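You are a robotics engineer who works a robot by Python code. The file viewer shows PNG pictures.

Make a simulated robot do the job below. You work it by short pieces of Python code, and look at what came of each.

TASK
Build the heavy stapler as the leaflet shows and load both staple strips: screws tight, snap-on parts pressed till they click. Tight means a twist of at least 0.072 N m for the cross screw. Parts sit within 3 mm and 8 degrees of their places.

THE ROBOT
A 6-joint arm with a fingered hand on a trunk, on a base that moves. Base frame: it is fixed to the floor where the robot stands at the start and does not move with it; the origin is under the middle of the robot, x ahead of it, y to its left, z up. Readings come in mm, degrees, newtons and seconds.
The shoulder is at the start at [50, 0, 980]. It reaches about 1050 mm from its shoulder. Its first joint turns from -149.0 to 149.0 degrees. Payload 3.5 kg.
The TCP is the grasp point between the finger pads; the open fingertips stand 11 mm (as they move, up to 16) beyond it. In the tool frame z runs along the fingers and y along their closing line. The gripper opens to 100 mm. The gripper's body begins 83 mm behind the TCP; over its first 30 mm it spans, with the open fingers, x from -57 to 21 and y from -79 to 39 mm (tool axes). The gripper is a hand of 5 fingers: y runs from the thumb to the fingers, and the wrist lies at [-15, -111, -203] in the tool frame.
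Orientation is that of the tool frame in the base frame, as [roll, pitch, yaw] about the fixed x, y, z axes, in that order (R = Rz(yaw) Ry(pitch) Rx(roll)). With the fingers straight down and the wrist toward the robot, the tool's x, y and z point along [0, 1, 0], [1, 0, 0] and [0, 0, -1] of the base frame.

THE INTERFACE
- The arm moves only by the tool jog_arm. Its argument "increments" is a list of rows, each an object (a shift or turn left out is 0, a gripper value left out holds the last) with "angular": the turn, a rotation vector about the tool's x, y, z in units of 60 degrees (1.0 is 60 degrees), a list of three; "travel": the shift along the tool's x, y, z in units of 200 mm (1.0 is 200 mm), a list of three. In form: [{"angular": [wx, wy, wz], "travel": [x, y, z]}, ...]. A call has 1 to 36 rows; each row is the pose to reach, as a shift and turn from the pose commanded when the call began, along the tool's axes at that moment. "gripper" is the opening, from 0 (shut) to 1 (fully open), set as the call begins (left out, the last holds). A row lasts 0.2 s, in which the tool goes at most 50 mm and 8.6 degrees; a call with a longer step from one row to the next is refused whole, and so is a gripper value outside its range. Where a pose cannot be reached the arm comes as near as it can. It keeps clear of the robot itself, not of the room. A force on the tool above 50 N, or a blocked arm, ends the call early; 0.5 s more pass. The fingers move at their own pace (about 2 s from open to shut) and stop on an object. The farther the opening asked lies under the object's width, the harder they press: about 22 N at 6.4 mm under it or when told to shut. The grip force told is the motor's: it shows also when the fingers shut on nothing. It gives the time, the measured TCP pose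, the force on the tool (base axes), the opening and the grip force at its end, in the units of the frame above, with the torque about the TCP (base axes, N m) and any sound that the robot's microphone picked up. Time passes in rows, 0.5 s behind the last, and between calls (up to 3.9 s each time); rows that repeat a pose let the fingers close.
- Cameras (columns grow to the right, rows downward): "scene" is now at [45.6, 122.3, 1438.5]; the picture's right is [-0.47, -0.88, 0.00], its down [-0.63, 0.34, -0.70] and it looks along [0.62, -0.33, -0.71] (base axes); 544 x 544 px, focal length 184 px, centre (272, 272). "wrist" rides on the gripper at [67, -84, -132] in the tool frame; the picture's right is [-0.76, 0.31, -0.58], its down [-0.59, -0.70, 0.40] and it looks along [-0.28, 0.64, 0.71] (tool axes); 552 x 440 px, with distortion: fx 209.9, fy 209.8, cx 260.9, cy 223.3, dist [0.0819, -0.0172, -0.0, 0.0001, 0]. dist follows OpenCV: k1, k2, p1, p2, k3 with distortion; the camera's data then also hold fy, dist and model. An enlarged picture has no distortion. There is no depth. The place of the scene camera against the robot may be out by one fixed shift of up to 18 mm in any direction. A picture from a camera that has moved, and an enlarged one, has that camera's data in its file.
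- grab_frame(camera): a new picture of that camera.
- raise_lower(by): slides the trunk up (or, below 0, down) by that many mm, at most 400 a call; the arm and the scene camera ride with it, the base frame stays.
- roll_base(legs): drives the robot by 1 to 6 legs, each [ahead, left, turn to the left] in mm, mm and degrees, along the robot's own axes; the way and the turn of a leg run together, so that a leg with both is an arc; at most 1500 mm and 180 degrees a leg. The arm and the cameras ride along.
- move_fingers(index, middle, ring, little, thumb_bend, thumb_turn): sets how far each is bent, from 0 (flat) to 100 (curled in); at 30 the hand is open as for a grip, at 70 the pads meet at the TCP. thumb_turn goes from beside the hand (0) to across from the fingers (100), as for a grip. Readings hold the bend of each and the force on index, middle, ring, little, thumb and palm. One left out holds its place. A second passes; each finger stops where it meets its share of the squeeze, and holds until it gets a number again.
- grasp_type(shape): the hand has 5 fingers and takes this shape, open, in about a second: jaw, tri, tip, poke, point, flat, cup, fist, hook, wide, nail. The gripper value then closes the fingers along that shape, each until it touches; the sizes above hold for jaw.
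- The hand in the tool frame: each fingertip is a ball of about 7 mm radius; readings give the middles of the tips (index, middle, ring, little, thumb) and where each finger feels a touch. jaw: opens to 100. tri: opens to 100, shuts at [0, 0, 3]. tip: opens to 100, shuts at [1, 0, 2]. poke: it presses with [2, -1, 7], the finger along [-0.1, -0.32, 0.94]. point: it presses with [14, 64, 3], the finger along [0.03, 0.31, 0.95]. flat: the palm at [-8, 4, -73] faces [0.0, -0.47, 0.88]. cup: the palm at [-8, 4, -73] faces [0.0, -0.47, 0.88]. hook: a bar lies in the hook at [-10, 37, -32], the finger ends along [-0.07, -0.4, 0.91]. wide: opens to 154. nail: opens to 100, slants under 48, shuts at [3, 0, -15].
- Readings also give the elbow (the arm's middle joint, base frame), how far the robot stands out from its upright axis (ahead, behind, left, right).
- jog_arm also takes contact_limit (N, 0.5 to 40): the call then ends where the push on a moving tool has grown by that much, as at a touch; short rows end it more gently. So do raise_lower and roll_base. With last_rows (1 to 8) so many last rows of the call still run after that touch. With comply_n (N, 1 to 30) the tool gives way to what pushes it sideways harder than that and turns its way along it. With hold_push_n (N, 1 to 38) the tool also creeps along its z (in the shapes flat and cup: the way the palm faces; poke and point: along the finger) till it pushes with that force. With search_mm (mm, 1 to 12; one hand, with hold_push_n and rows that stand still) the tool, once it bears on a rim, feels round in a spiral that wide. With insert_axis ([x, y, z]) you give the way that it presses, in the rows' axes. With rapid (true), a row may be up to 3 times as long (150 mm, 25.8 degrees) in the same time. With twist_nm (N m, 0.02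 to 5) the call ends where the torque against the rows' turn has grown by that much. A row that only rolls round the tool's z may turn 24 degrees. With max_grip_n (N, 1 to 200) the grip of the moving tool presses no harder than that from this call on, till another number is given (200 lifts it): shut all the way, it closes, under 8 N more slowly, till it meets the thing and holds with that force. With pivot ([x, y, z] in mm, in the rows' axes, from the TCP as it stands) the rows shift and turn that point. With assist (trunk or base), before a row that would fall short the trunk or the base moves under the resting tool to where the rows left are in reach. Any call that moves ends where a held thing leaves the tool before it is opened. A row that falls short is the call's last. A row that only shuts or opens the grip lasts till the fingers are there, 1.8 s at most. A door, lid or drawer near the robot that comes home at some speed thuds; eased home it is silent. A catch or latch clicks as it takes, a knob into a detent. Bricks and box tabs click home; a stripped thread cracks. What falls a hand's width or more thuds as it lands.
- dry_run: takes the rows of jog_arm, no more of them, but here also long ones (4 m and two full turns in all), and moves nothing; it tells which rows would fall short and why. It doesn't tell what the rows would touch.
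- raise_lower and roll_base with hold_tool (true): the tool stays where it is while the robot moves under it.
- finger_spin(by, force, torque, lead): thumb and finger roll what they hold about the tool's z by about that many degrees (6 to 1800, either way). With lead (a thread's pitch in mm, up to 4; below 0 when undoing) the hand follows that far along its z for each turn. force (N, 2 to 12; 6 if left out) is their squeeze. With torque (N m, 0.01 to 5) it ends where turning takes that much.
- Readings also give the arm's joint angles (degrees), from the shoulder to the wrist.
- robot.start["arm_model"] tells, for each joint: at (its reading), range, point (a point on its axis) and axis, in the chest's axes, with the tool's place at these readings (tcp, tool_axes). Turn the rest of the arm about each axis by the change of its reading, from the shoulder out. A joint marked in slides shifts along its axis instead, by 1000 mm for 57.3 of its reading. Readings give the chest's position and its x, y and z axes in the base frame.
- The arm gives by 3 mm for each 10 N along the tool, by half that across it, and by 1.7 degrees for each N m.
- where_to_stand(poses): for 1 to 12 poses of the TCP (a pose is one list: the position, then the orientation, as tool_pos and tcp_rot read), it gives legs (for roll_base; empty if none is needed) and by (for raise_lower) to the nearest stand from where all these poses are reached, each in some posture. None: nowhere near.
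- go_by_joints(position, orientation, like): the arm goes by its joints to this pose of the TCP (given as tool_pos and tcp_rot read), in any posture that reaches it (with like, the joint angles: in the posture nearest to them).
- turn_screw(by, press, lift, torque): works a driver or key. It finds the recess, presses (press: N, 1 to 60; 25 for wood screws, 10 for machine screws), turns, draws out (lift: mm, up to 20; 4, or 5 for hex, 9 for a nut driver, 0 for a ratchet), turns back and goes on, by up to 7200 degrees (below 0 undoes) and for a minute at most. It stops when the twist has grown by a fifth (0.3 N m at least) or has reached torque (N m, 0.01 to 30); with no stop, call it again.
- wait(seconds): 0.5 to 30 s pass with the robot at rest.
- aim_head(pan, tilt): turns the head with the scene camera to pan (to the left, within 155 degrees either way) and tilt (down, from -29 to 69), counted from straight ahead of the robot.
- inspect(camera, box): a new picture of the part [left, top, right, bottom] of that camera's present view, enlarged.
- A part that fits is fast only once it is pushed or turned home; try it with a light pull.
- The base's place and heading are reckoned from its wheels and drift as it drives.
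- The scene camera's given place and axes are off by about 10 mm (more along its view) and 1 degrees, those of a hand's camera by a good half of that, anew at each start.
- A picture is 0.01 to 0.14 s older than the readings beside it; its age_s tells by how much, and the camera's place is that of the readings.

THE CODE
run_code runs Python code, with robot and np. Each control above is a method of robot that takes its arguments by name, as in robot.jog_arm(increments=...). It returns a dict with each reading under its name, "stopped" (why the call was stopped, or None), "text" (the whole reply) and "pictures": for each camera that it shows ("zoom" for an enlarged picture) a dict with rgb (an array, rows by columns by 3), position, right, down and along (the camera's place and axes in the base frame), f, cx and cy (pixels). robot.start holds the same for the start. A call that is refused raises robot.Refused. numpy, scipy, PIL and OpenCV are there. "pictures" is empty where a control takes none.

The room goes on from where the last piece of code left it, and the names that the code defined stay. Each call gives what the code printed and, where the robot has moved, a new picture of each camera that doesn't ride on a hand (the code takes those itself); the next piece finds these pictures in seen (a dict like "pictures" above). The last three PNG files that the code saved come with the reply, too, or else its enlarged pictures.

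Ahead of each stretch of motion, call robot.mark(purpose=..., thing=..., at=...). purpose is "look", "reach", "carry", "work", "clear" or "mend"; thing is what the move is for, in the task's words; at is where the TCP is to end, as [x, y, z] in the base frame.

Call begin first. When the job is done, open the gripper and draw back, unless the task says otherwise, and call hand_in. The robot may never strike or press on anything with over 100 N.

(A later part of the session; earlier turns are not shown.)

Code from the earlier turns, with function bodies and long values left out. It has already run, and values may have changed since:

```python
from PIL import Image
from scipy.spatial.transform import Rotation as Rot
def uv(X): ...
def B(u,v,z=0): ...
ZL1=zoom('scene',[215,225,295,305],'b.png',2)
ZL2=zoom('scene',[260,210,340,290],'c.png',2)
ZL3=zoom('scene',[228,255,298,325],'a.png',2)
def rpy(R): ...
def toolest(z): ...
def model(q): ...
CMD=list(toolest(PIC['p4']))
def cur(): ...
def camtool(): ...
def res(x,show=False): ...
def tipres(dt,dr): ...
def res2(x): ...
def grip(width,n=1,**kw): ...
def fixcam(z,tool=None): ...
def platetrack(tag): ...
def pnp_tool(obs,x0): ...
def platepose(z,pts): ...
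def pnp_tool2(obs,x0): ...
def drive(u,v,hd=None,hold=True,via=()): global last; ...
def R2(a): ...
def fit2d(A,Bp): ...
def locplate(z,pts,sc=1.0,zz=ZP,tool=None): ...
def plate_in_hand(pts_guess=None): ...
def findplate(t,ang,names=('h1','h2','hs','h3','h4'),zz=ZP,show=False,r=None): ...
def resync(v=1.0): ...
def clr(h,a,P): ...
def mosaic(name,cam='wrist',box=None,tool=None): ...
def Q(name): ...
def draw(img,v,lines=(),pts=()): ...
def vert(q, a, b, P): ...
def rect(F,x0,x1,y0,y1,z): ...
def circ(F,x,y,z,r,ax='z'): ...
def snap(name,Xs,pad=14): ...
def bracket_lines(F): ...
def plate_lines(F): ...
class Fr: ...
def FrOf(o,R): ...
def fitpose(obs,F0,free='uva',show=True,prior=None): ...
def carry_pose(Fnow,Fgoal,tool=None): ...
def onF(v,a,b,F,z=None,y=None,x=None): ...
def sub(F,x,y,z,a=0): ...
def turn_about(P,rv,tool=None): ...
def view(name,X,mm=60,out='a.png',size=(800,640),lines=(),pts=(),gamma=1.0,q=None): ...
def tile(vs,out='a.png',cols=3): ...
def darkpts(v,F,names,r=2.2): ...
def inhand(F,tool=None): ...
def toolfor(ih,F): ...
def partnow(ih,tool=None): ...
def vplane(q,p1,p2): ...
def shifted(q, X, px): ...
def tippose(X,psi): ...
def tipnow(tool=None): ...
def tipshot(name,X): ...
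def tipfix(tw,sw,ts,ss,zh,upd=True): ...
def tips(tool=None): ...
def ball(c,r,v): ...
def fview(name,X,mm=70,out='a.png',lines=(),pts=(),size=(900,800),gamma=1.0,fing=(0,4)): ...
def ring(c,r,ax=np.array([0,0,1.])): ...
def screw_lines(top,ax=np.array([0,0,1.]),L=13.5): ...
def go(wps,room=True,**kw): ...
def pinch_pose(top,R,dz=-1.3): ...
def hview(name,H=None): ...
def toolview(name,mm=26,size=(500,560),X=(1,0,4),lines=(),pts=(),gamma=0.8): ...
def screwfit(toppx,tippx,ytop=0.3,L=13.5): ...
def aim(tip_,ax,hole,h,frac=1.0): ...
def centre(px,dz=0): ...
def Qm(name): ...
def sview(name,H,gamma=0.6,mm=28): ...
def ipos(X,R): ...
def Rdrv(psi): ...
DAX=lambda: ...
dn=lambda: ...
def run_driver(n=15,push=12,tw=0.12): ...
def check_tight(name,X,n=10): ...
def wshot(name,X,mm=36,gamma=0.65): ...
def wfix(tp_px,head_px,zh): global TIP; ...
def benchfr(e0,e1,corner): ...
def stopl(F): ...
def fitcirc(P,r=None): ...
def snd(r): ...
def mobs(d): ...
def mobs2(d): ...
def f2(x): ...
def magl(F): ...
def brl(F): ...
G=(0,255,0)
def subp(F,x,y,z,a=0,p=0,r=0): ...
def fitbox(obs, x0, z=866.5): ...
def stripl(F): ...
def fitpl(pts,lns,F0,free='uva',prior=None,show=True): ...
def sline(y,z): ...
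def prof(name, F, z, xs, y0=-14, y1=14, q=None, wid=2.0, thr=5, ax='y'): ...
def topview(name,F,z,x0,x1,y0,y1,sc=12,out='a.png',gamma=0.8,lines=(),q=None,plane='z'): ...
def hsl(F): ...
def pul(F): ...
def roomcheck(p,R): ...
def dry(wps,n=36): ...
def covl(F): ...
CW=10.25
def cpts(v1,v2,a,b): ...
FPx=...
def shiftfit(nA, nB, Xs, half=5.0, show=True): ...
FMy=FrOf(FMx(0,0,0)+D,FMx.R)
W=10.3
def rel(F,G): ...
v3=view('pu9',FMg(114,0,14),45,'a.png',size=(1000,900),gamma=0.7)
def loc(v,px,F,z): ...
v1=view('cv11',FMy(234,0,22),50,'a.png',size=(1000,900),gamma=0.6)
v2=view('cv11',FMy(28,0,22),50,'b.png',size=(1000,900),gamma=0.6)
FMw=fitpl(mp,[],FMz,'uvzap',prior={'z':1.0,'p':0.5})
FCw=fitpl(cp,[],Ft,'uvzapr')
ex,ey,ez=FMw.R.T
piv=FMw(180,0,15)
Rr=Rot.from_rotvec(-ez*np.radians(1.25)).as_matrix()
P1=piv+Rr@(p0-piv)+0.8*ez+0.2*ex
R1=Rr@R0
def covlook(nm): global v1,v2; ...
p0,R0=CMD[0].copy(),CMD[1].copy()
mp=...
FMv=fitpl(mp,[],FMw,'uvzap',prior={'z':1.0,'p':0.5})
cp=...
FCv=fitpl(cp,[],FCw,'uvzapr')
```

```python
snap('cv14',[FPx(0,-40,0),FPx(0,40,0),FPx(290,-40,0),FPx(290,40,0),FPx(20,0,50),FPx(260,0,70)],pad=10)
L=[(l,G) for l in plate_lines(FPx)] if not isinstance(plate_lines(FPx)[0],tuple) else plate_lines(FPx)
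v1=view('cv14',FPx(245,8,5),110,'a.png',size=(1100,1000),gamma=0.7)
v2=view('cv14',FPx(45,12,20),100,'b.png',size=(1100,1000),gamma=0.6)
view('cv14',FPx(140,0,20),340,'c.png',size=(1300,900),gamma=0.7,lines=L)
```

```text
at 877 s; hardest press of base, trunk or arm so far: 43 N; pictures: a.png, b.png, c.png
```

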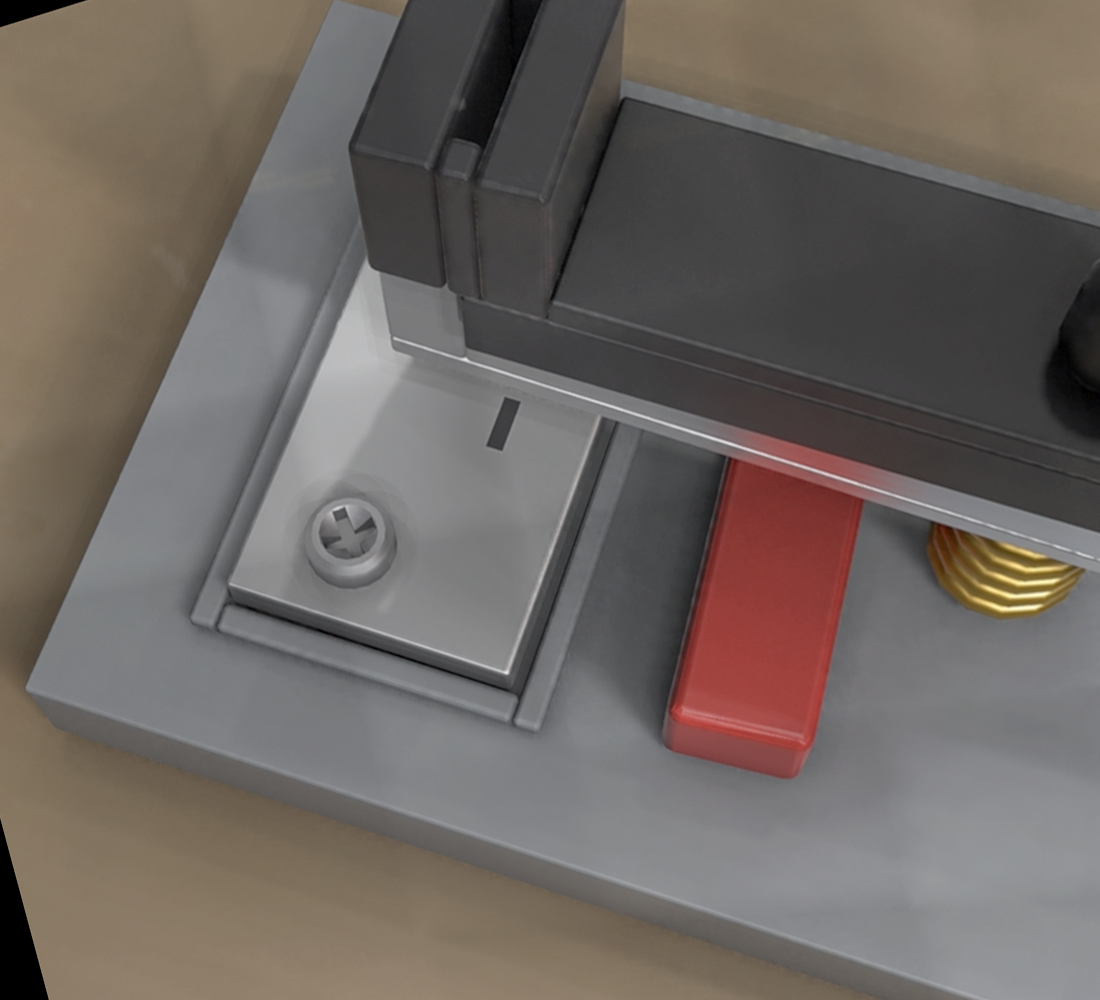

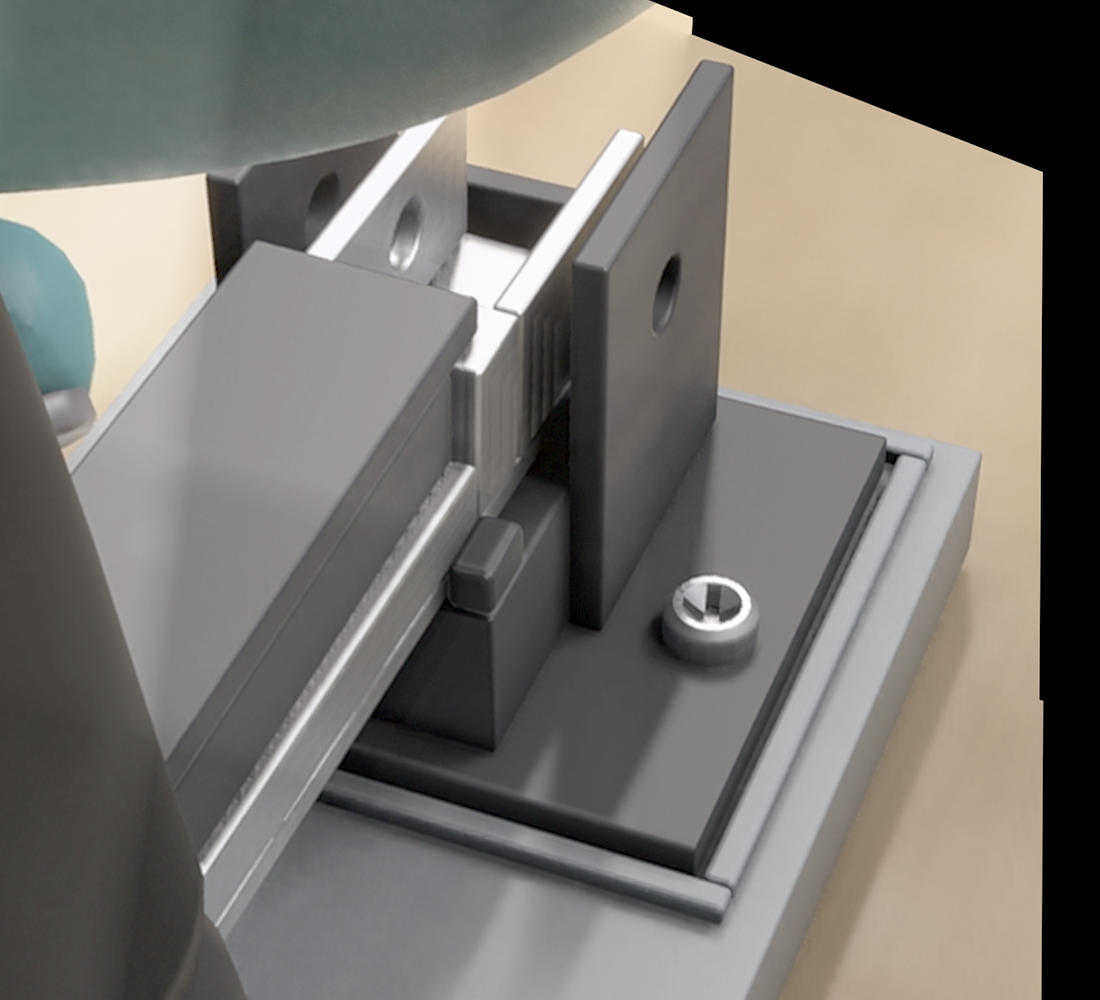

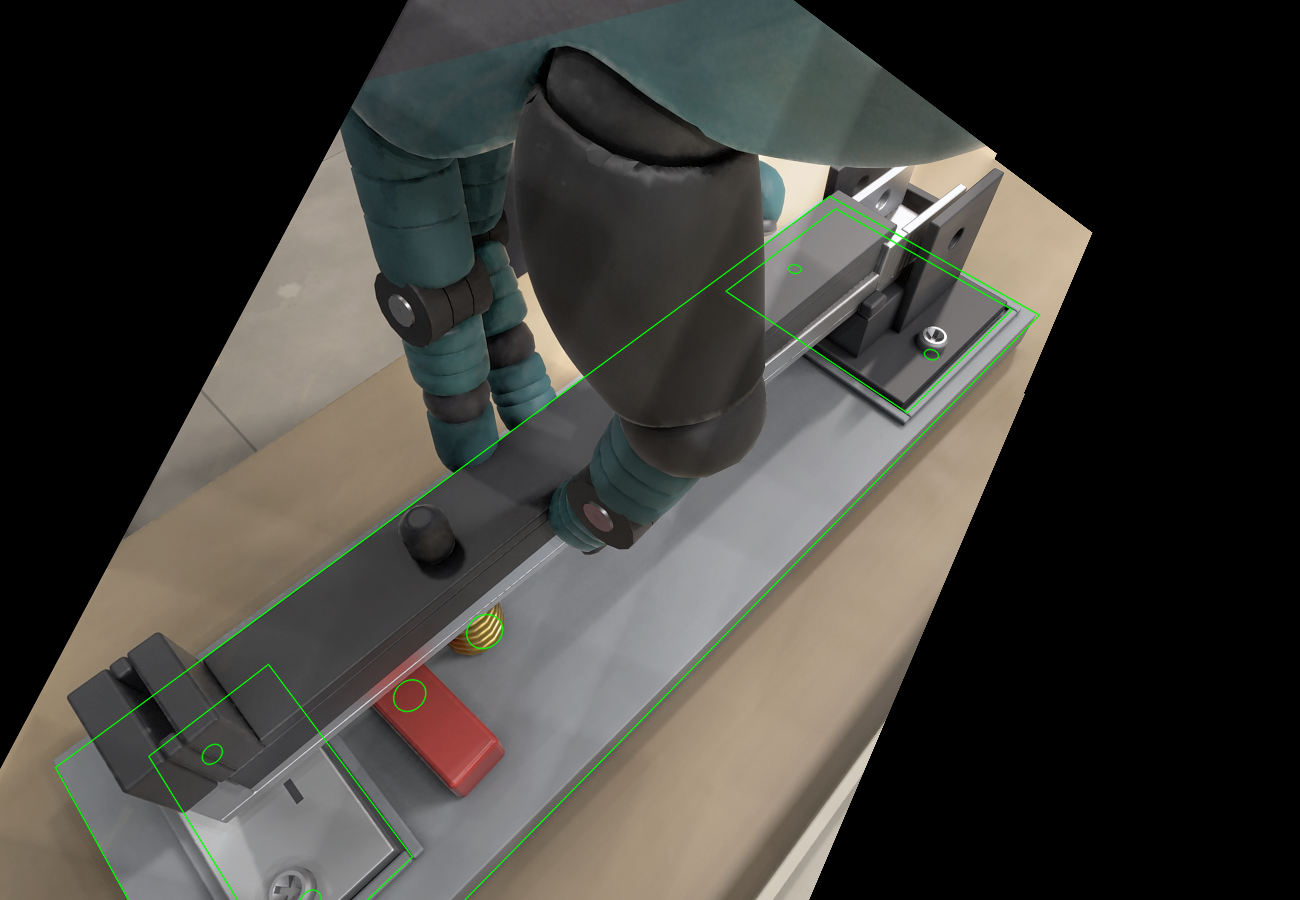

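```python
pp_=[(v1,(288.4,43.6,0),(26,688)),(v1,(288.4,-43.6,0),(334,1)),(v2,(0,43.6,0),(982,454)),
     (v2,(45.6,18.6,46.3),(606,269)),(v2,(45.6,15.7,46.3),(573,262)),(v2,(11.9,18.6,46.3),(734,66)),(v2,(45.6,-18.6,46.3),(206,175)),(v2,(29.5,18.6,32.3),(667,293))]
FPw=fitpl(pp_,[],FPx,'uvzapr')
mp=[(v2,(0,W,19.2),(644,135)),(v2,(38.4,W,19.7),(478,375)),(v2,(38.4,W,9.5),(473,470)),(v2,(29.5,W,19.7),(522,318)),(v2,(13.6,-7.85,12),(405,233)),
    (v1,(243.2,W,0),(391,349))]
FMu=fitpl(mp,[],FMv,'uvzap',prior={'z':1.0,'p':0.5})
for P in [(0,0,0),(13.6,0,12),(45,0,0),(184,0,0),(243,0,0)]: print(P,FPw.inv(FMu(*P)).round(2))
print('bracket far hole',onF(v2,321,203,FPw,y=-15.7))
print('mag hole',onF(v2,405,233,FPw,y=-6.5))
print('stop',onF(v1,670,716,FPw,z=14),onF(v1,812,748,FPw,z=14),onF(v1,665,746,FPw,z=0),onF(v1,797,780,FPw,z=0))
print('anvil slot',onF(v1,511,399,FPw,z=3),onF(v1,494,449,FPw,z=3))
```

```text
Fr(1075.46,194.86,875.80,-2.60,p=-0.73,r=0.65) res [0.41 0.69 1.57 0.27 0.24 0.31 0.64 0.44] []
Fr(1094.44,196.07,899.44,-4.05,p=0.04,r=0.19) res [0.11 0.28 0.38 0.46 0.23 0.02] []
(0, 0, 0) [19.2   2.34 23.37]
(13.6, 0, 12) [32.96  2.09 35.19]
(45, 0, 0) [64.19  1.2  22.78]
(184, 0, 0) [203.13  -2.32  20.98]
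(243, 0, 0) [262.11  -3.81  20.21]
bracket far hole [ 30.16 -15.7   34.63]
mag hole [31.49 -6.5  34.43]
stop [227.57  30.67  14.  ] [214.59  29.56  14.  ] [227.43  29.35  -0.  ] [214.36  28.62  -0.  ]
anvil slot [252.89  -0.03   3.  ] [252.75   5.86   3.  ]
at 877 s; hardest press of base, trunk or arm so far: 43 N; pictures: none, as the robot has not moved
```

```python
ex,ey,ez=FPw.R.T
p0,R0=CMD[0].copy(),CMD[1].copy()
piv=FMu(80,0,15)
Rr=Rot.from_rotvec(np.array([0,0,1.])*np.radians(1.15)).as_matrix()
P1=piv+Rr@(p0-piv)-0.5*ex; R1=Rr@R0
print(uv(P1-p0))
robot.mark(purpose='mend',thing='magazine with cover',at=P1.tolist())
r=go([(P1,R1)],step=0.5,astep=0.4,hold=2,upd=False,contact_limit=5)
def stlook(nm):
    global v1,v2,v3
    snap(nm,[FPx(0,-40,0),FPx(0,40,0),FPx(290,-40,0),FPx(290,40,0),FPx(20,0,50),FPx(260,0,70)],pad=10)
    v1=view(nm,FPx(245,8,5),110,'a.png',size=(1100,1000),gamma=0.7)
    v2=view(nm,FPx(45,12,20),100,'b.png',size=(1100,1000),gamma=0.6)
    v3=view(nm,FPx(32,2,33),50,'c.png',size=(1100,800),gamma=0.6)
stlook('cv15')
```

```text
[-0.39  1.48 -0.01]
t 878.5 uv [1246.3   185.95  923.  ] psi -94.7 zaxis [ 10.2  -0.8 -56.4] F [-0.05  0.72 -3.8 ] T [-25.  32.  60.] w 13.6 gf 15.8 ff [8.5, 5.5, 0.0, 0.0, 13.7, 0.1] J [-7.9, 82.1, 0.0, 9.8, -27.9, -108.4, 147.9] stop None {}
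   cmd [1246.33  185.77  924.31] meas-cmd [ 0.66  1.27 -1.15] [ 0.08 -0.22 -0.23]
at 879 s; hardest press of base, trunk or arm so far: 43 N; pictures: scene, a.png, b.png, c.png
```

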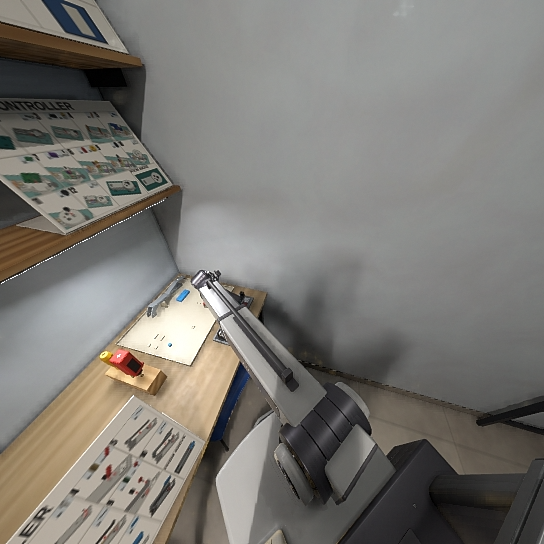

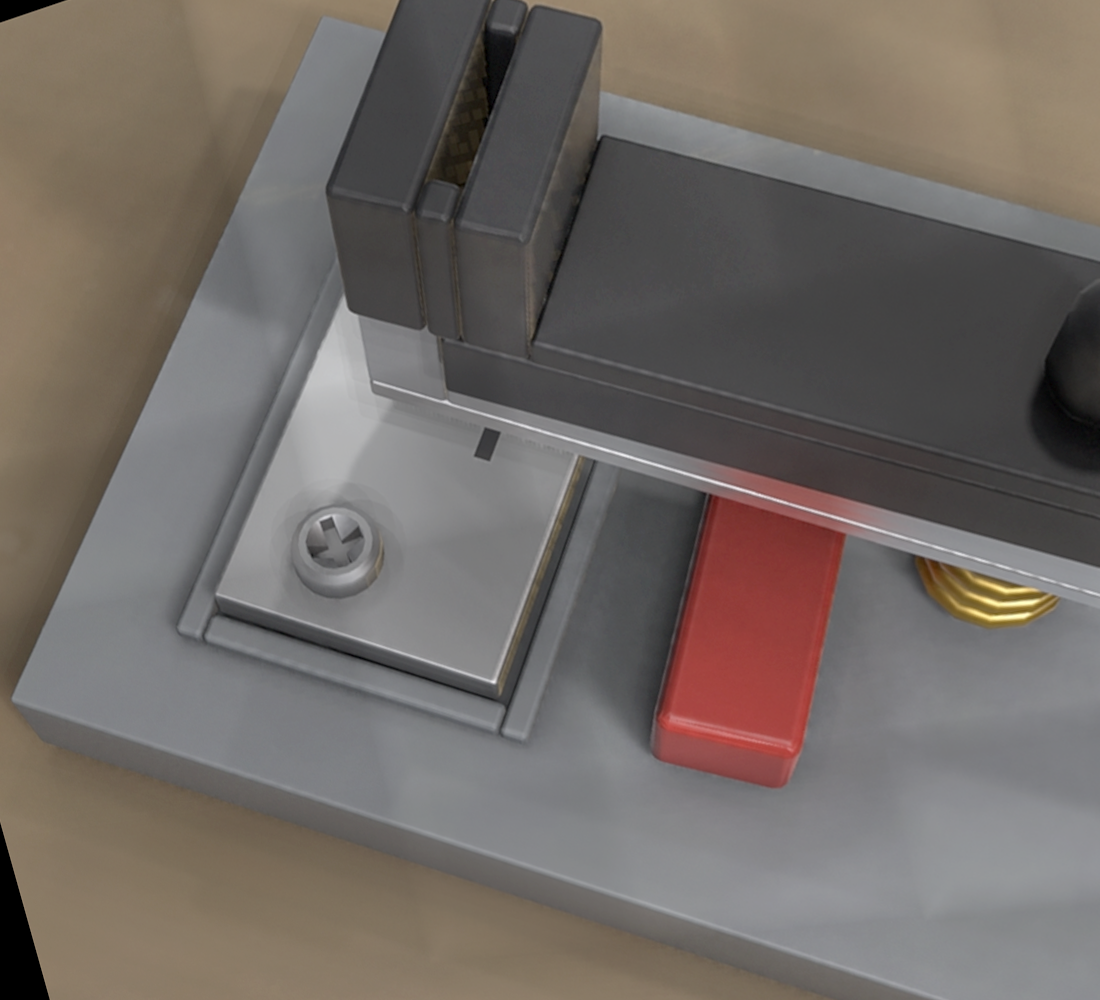

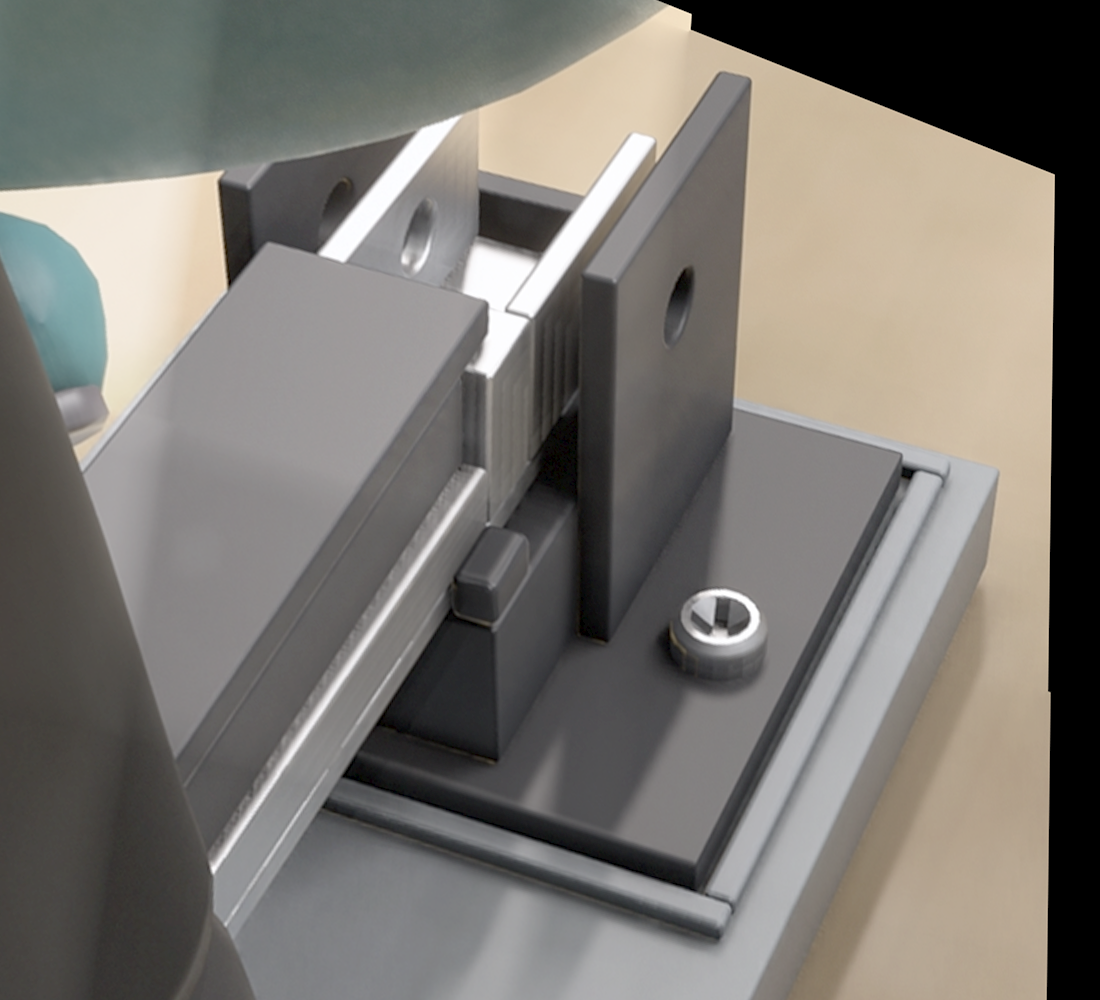

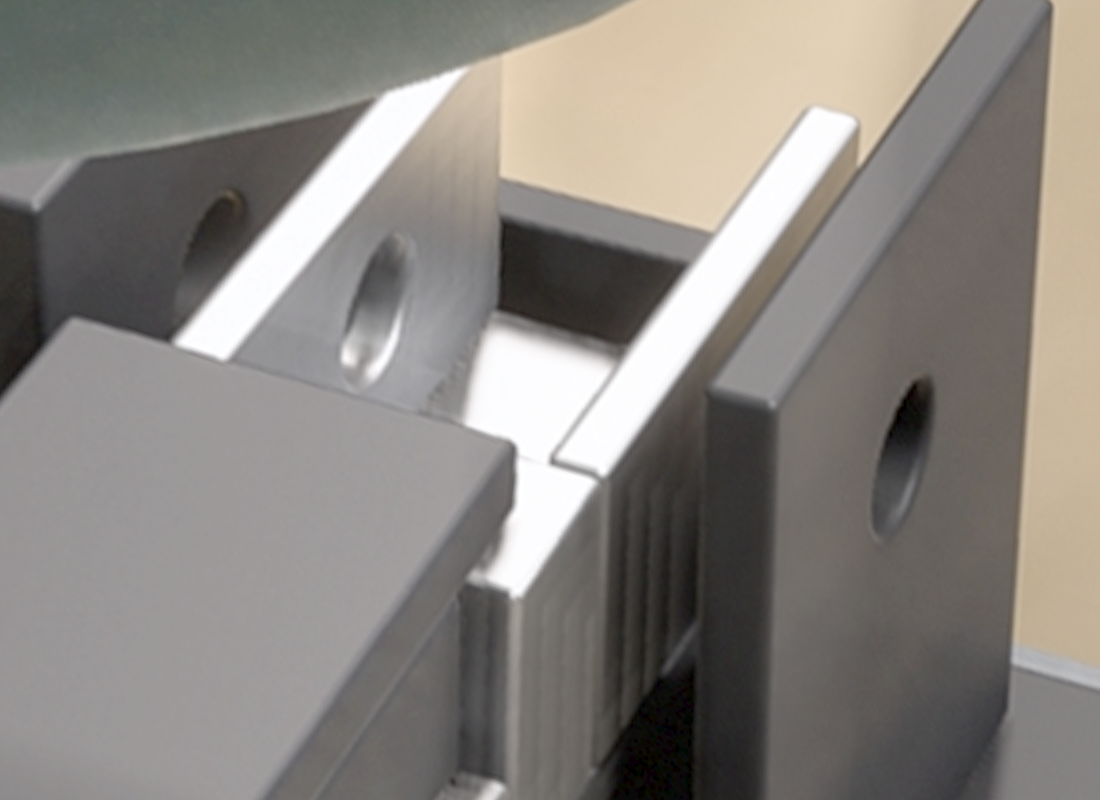

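```python
pp_=[(v1,(288.4,43.6,0),(12,699)),(v1,(288.4,-43.6,0),(322,17)),(v2,(0,43.6,0),(999,471)),
     (v2,(45.6,18.6,46.3),(615,281)),(v2,(45.6,15.7,46.3),(583,274)),(v2,(11.9,18.6,46.3),(751,78)),(v2,(45.6,-18.6,46.3),(219,180)),(v2,(29.5,18.6,32.3),(679,306))]
FPw=fitpl(pp_,[],FPw,'uvzapr')
mp=[(v2,(0,W,19.2),(656,141)),(v2,(38.4,W,19.7),(490,377)),(v2,(38.4,W,9.5),(485,472)),(v2,(29.5,W,19.7),(533,322)),(v2,(13.6,-7.85,12),(419,237)),
    (v1,(243.2,W,0),(372,392))]
FMu=fitpl(mp,[],FMv,'uvzap',prior={'z':1.0,'p':0.5})
for P in [(0,0,0),(13.6,0,12),(45,0,0),(184,0,0),(243,0,0)]: print(P,FPw.inv(FMu(*P)).round(2))
# local check against the cheeks
FBr=fitpl(pp_[3:]+[(v2,(45.6,18.6,4.0),(606,642))],[],FPw,'uv')
for z in (20.3,21,21.7): print(z,'ear rear',onF(v2,656,141,FBr,z=z+19.2),'block',onF(v2,490,377,FBr,z=z+19.7),onF(v2,485,472,FBr,z=z+9.5))
print('post',onF(v2,494,529,FBr,z=24.7),onF(v2,528,535,FBr,z=24.7),onF(v2,455,578,FBr,z=24.7),onF(v2,494,588,FBr,z=24.7))
for z in (20.5,21.5,22.5): print('nose',onF(v1,372,392,FPw,z=z))
```

```text
Fr(1076.42,195.93,875.63,-2.54,p=-0.73,r=0.57) res [0.43 0.69 1.54 0.29 0.21 0.35 0.62 0.38] []
Fr(1094.46,196.51,898.93,-2.86,p=-0.30,r=0.19) res [0.17 0.3  0.33 0.43 0.17 0.01] []
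(0, 0, 0) [18.29  1.61 23.06]
(13.6, 0, 12) [31.97  1.61 34.96]
(45, 0, 0) [63.28  1.36 22.73]
(184, 0, 0) [202.28   0.57  21.71]
(243, 0, 0) [261.28   0.24  21.28]
Fr(1075.86,195.65,875.63,-2.54,p=-0.73,r=0.57) res [0.15 0.21 0.08 0.27 0.1  0.27] []
20.3 ear rear [15.37 10.79 39.5 ] block [54.36 11.   40.  ] [54.92 10.58 29.8 ]
21 ear rear [16.34 11.16 40.2 ] block [55.16 11.37 40.7 ] [55.66 10.92 30.5 ]
21.7 ear rear [17.32 11.52 40.9 ] block [55.95 11.74 41.4 ] [56.41 11.27 31.2 ]
post [56.19 11.89 24.7 ] [55.77 14.93 24.7 ] [63.23 11.35 24.7 ] [63.09 14.93 24.7 ]
nose [261.7  10.2  20.5]
nose [261.47  10.66  21.5 ]
nose [261.23  11.13  22.5 ]
at 879 s; hardest press of base, trunk or arm so far: 43 N; pictures: none, as the robot has not moved
```

```python
p0,R0=CMD[0].copy(),CMD[1].copy()
P1=p0-0.9*ey-0.3*ez; P2=p0-1.0*ey-2.6*ez
robot.mark(purpose='carry',thing='magazine with cover',at=P2.tolist())
r=go([(P1,R0),(P2,R0)],step=0.6,blend=0.3,hold=2,upd=False,contact_limit=8)
stlook('cv16')
```

```text
t 880.5 uv [1245.04  184.96  920.4 ] psi -94.7 zaxis [ 10.2  -0.8 -56.4] F [ 0.1  -0.94  1.7 ] T [14. -2.  0.] w 13.6 gf 16.4 ff [9.4, 5.6, 0.1, 0.0, 14.4, 0.0] J [-7.8, 81.9, 0.0, 9.7, -27.8, -108.2, 148.0] stop None {}
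   cmd [1246.32  184.8   921.7 ] meas-cmd [-0.53  0.03 -0.85] [ 0.1  -0.21 -0.26]
at 881 s; hardest press of base, trunk or arm so far: 43 N; pictures: scene, a.png, b.png, c.png
```

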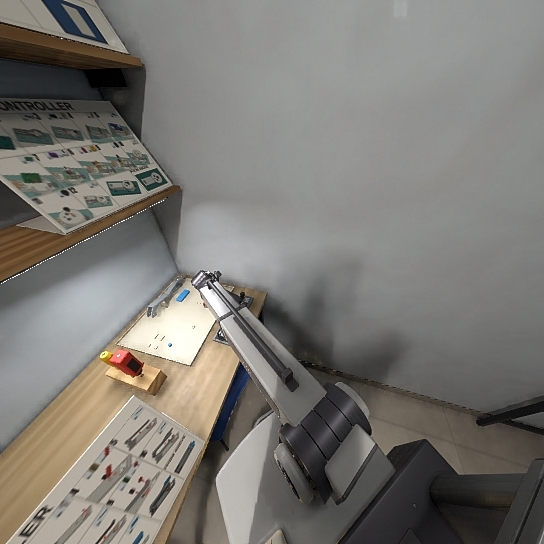

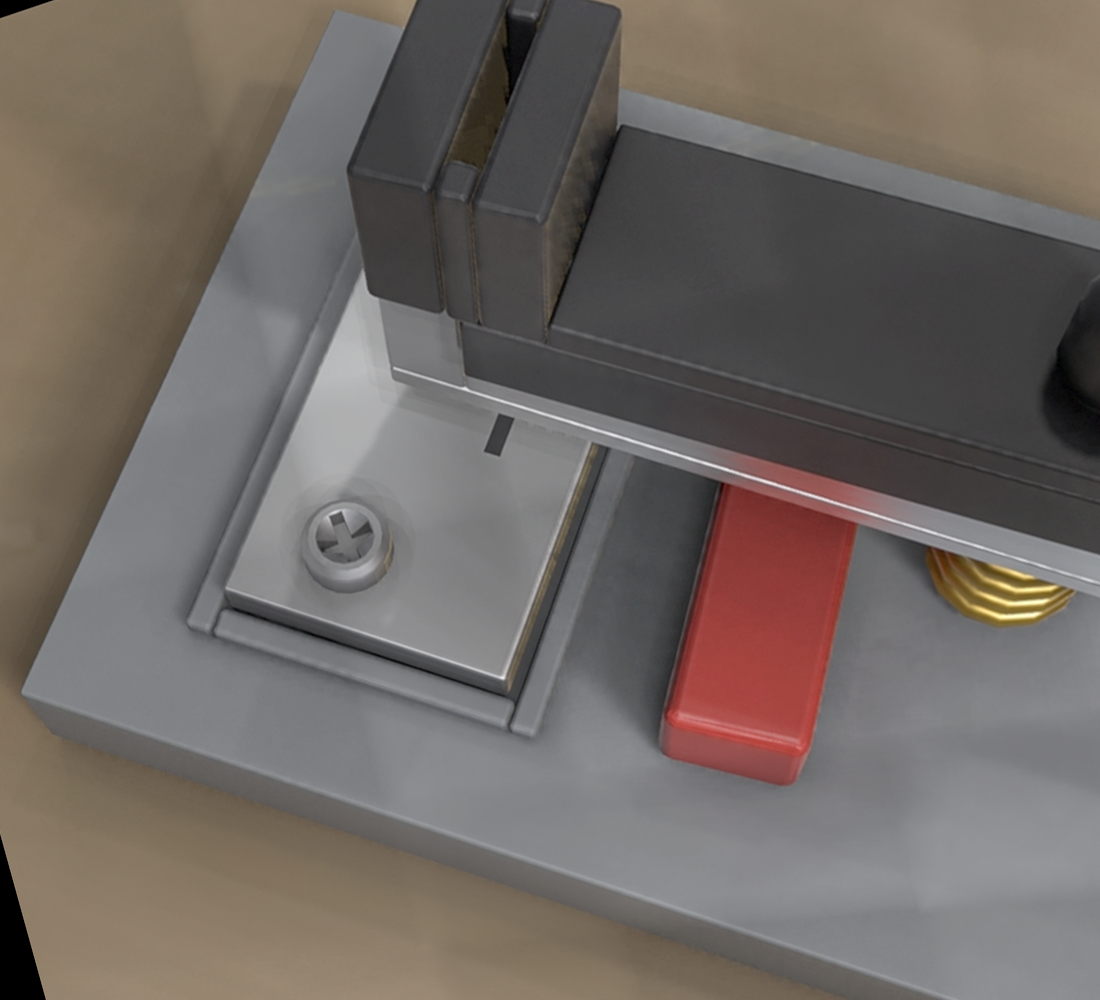

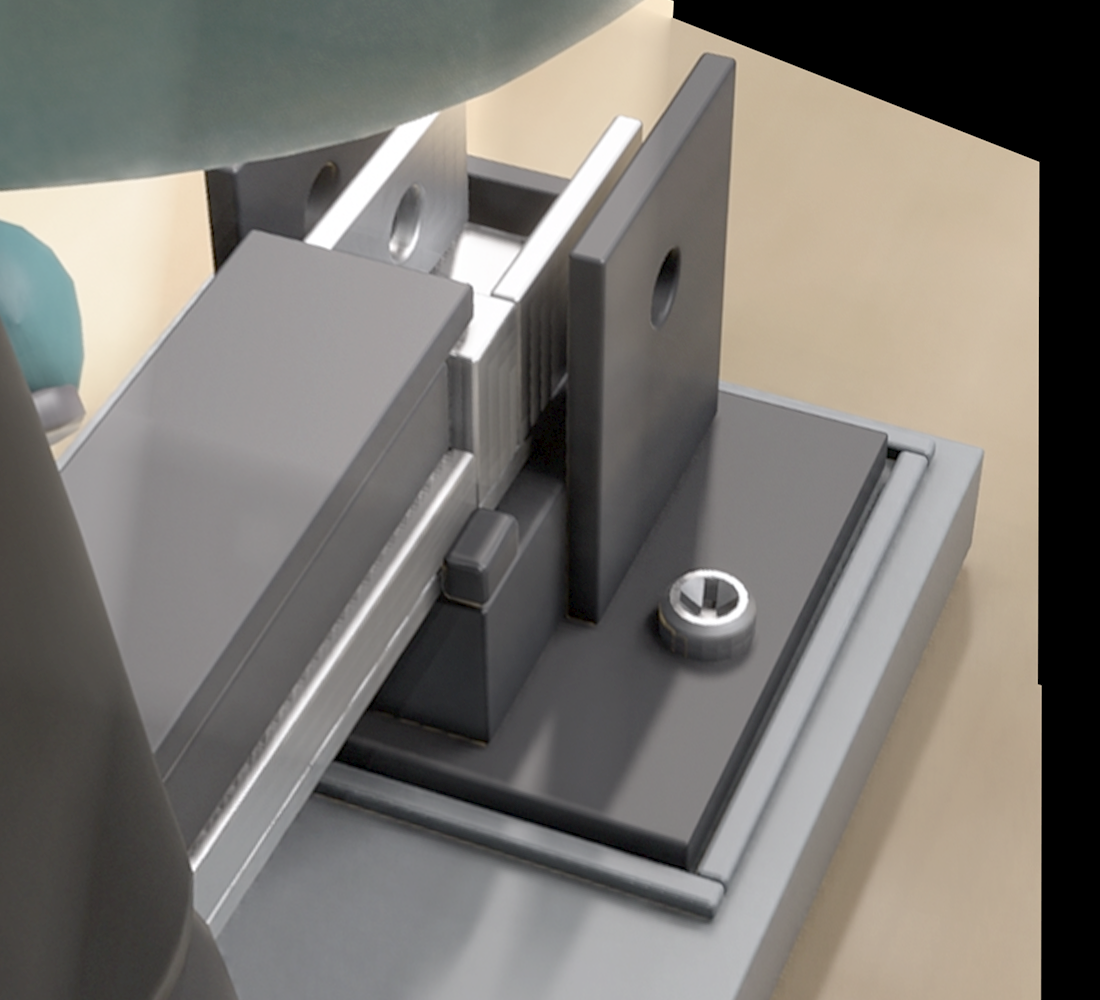

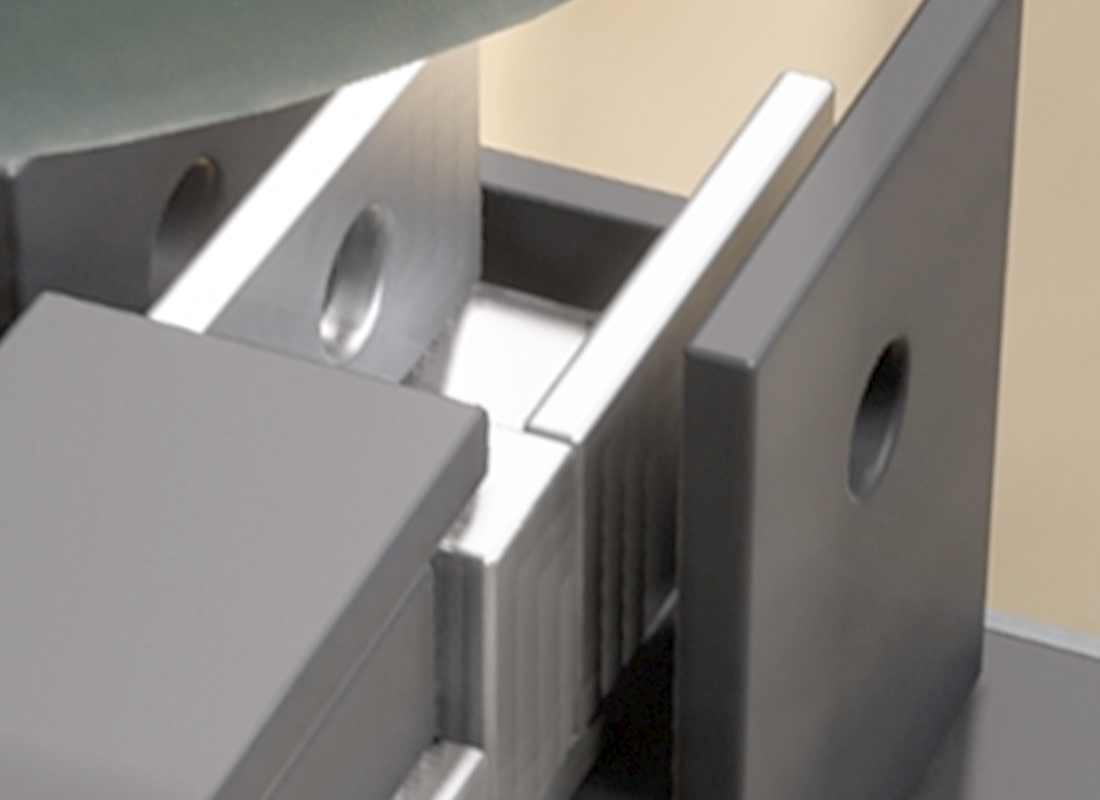

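```python
view('M4',B(1391,511,880),70,'a.png',size=(800,700),gamma=0.7)
view('pu9',B(1240,366,888),70,'b.png',size=(800,700),gamma=0.8)
view('M4',B(1240,592,905),330,'c.png',size=(1400,800),gamma=0.8)
for n_ in ['M1','M2','M3','M4']: print(n_,uv(Q(n_)['position']))
```

```text
M1 [1167.26  259.45 1092.34]
M2 [1232.82  352.11 1116.35]
M3 [1178.93  277.98 1093.36]
M4 [1142.22  171.32 1095.13]
at 881 s; hardest press of base, trunk or arm so far: 43 N; pictures: a.png, b.png, c.png
```

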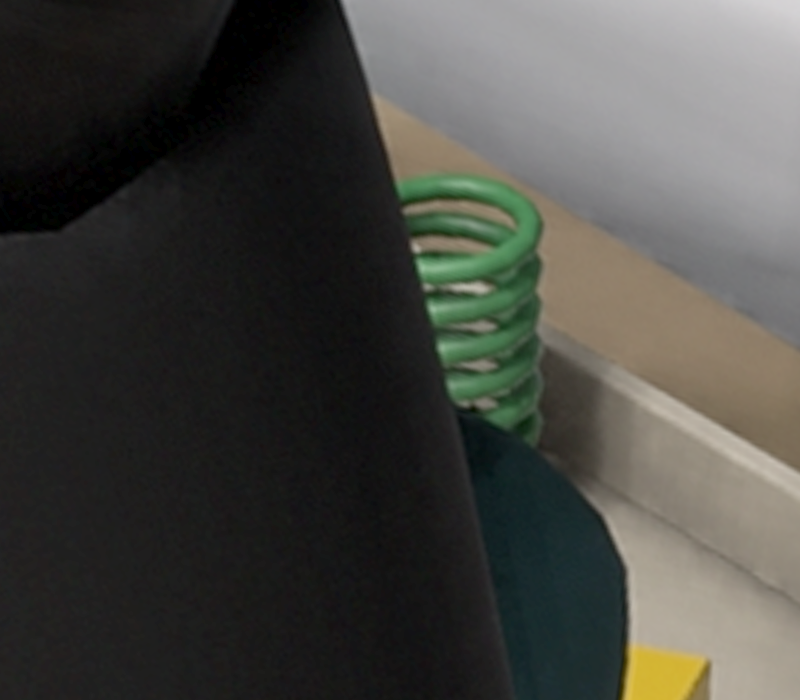

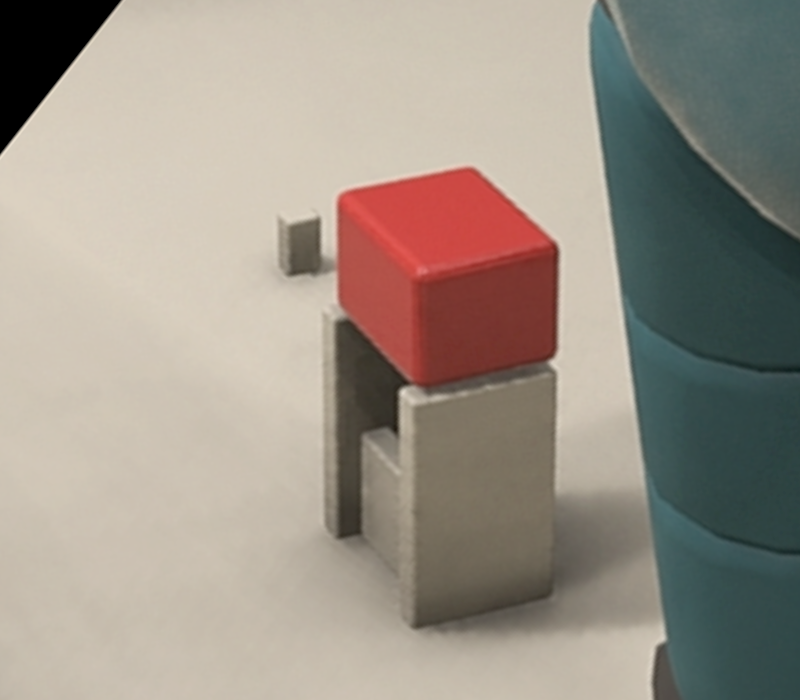

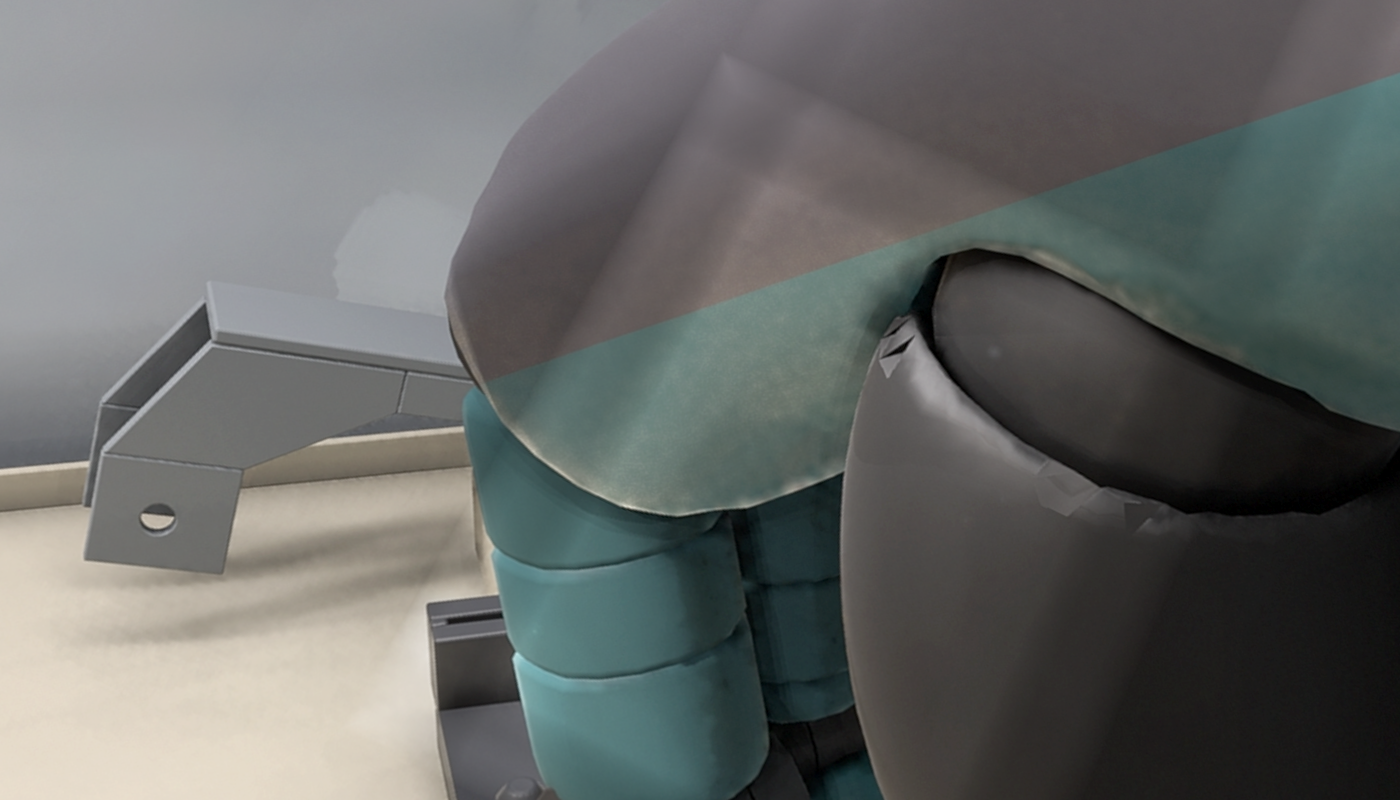

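```python
view('M2',B(1240,592,905),360,'a.png',size=(1400,800),gamma=0.8)
view('M1',B(1240,592,905),360,'b.png',size=(1400,800),gamma=0.8)
ims=[]
for n_ in ['pu1','pu3','hs1','hs2','M2','M3','s1s','s2s']:
    try: ims.append(view(n_,B(1391,511,880),70,None,size=(350,350),gamma=0.7)['img'])
    except Exception as e: print(n_,e); ims.append(np.zeros((350,350,3),np.uint8))
Image.fromarray(np.vstack([np.hstack(ims[:4]),np.hstack(ims[4:])])).save('c.png')
```

```text
at 881 s; hardest press of base, trunk or arm so far: 43 N; pictures: a.png, b.png, c.png
```

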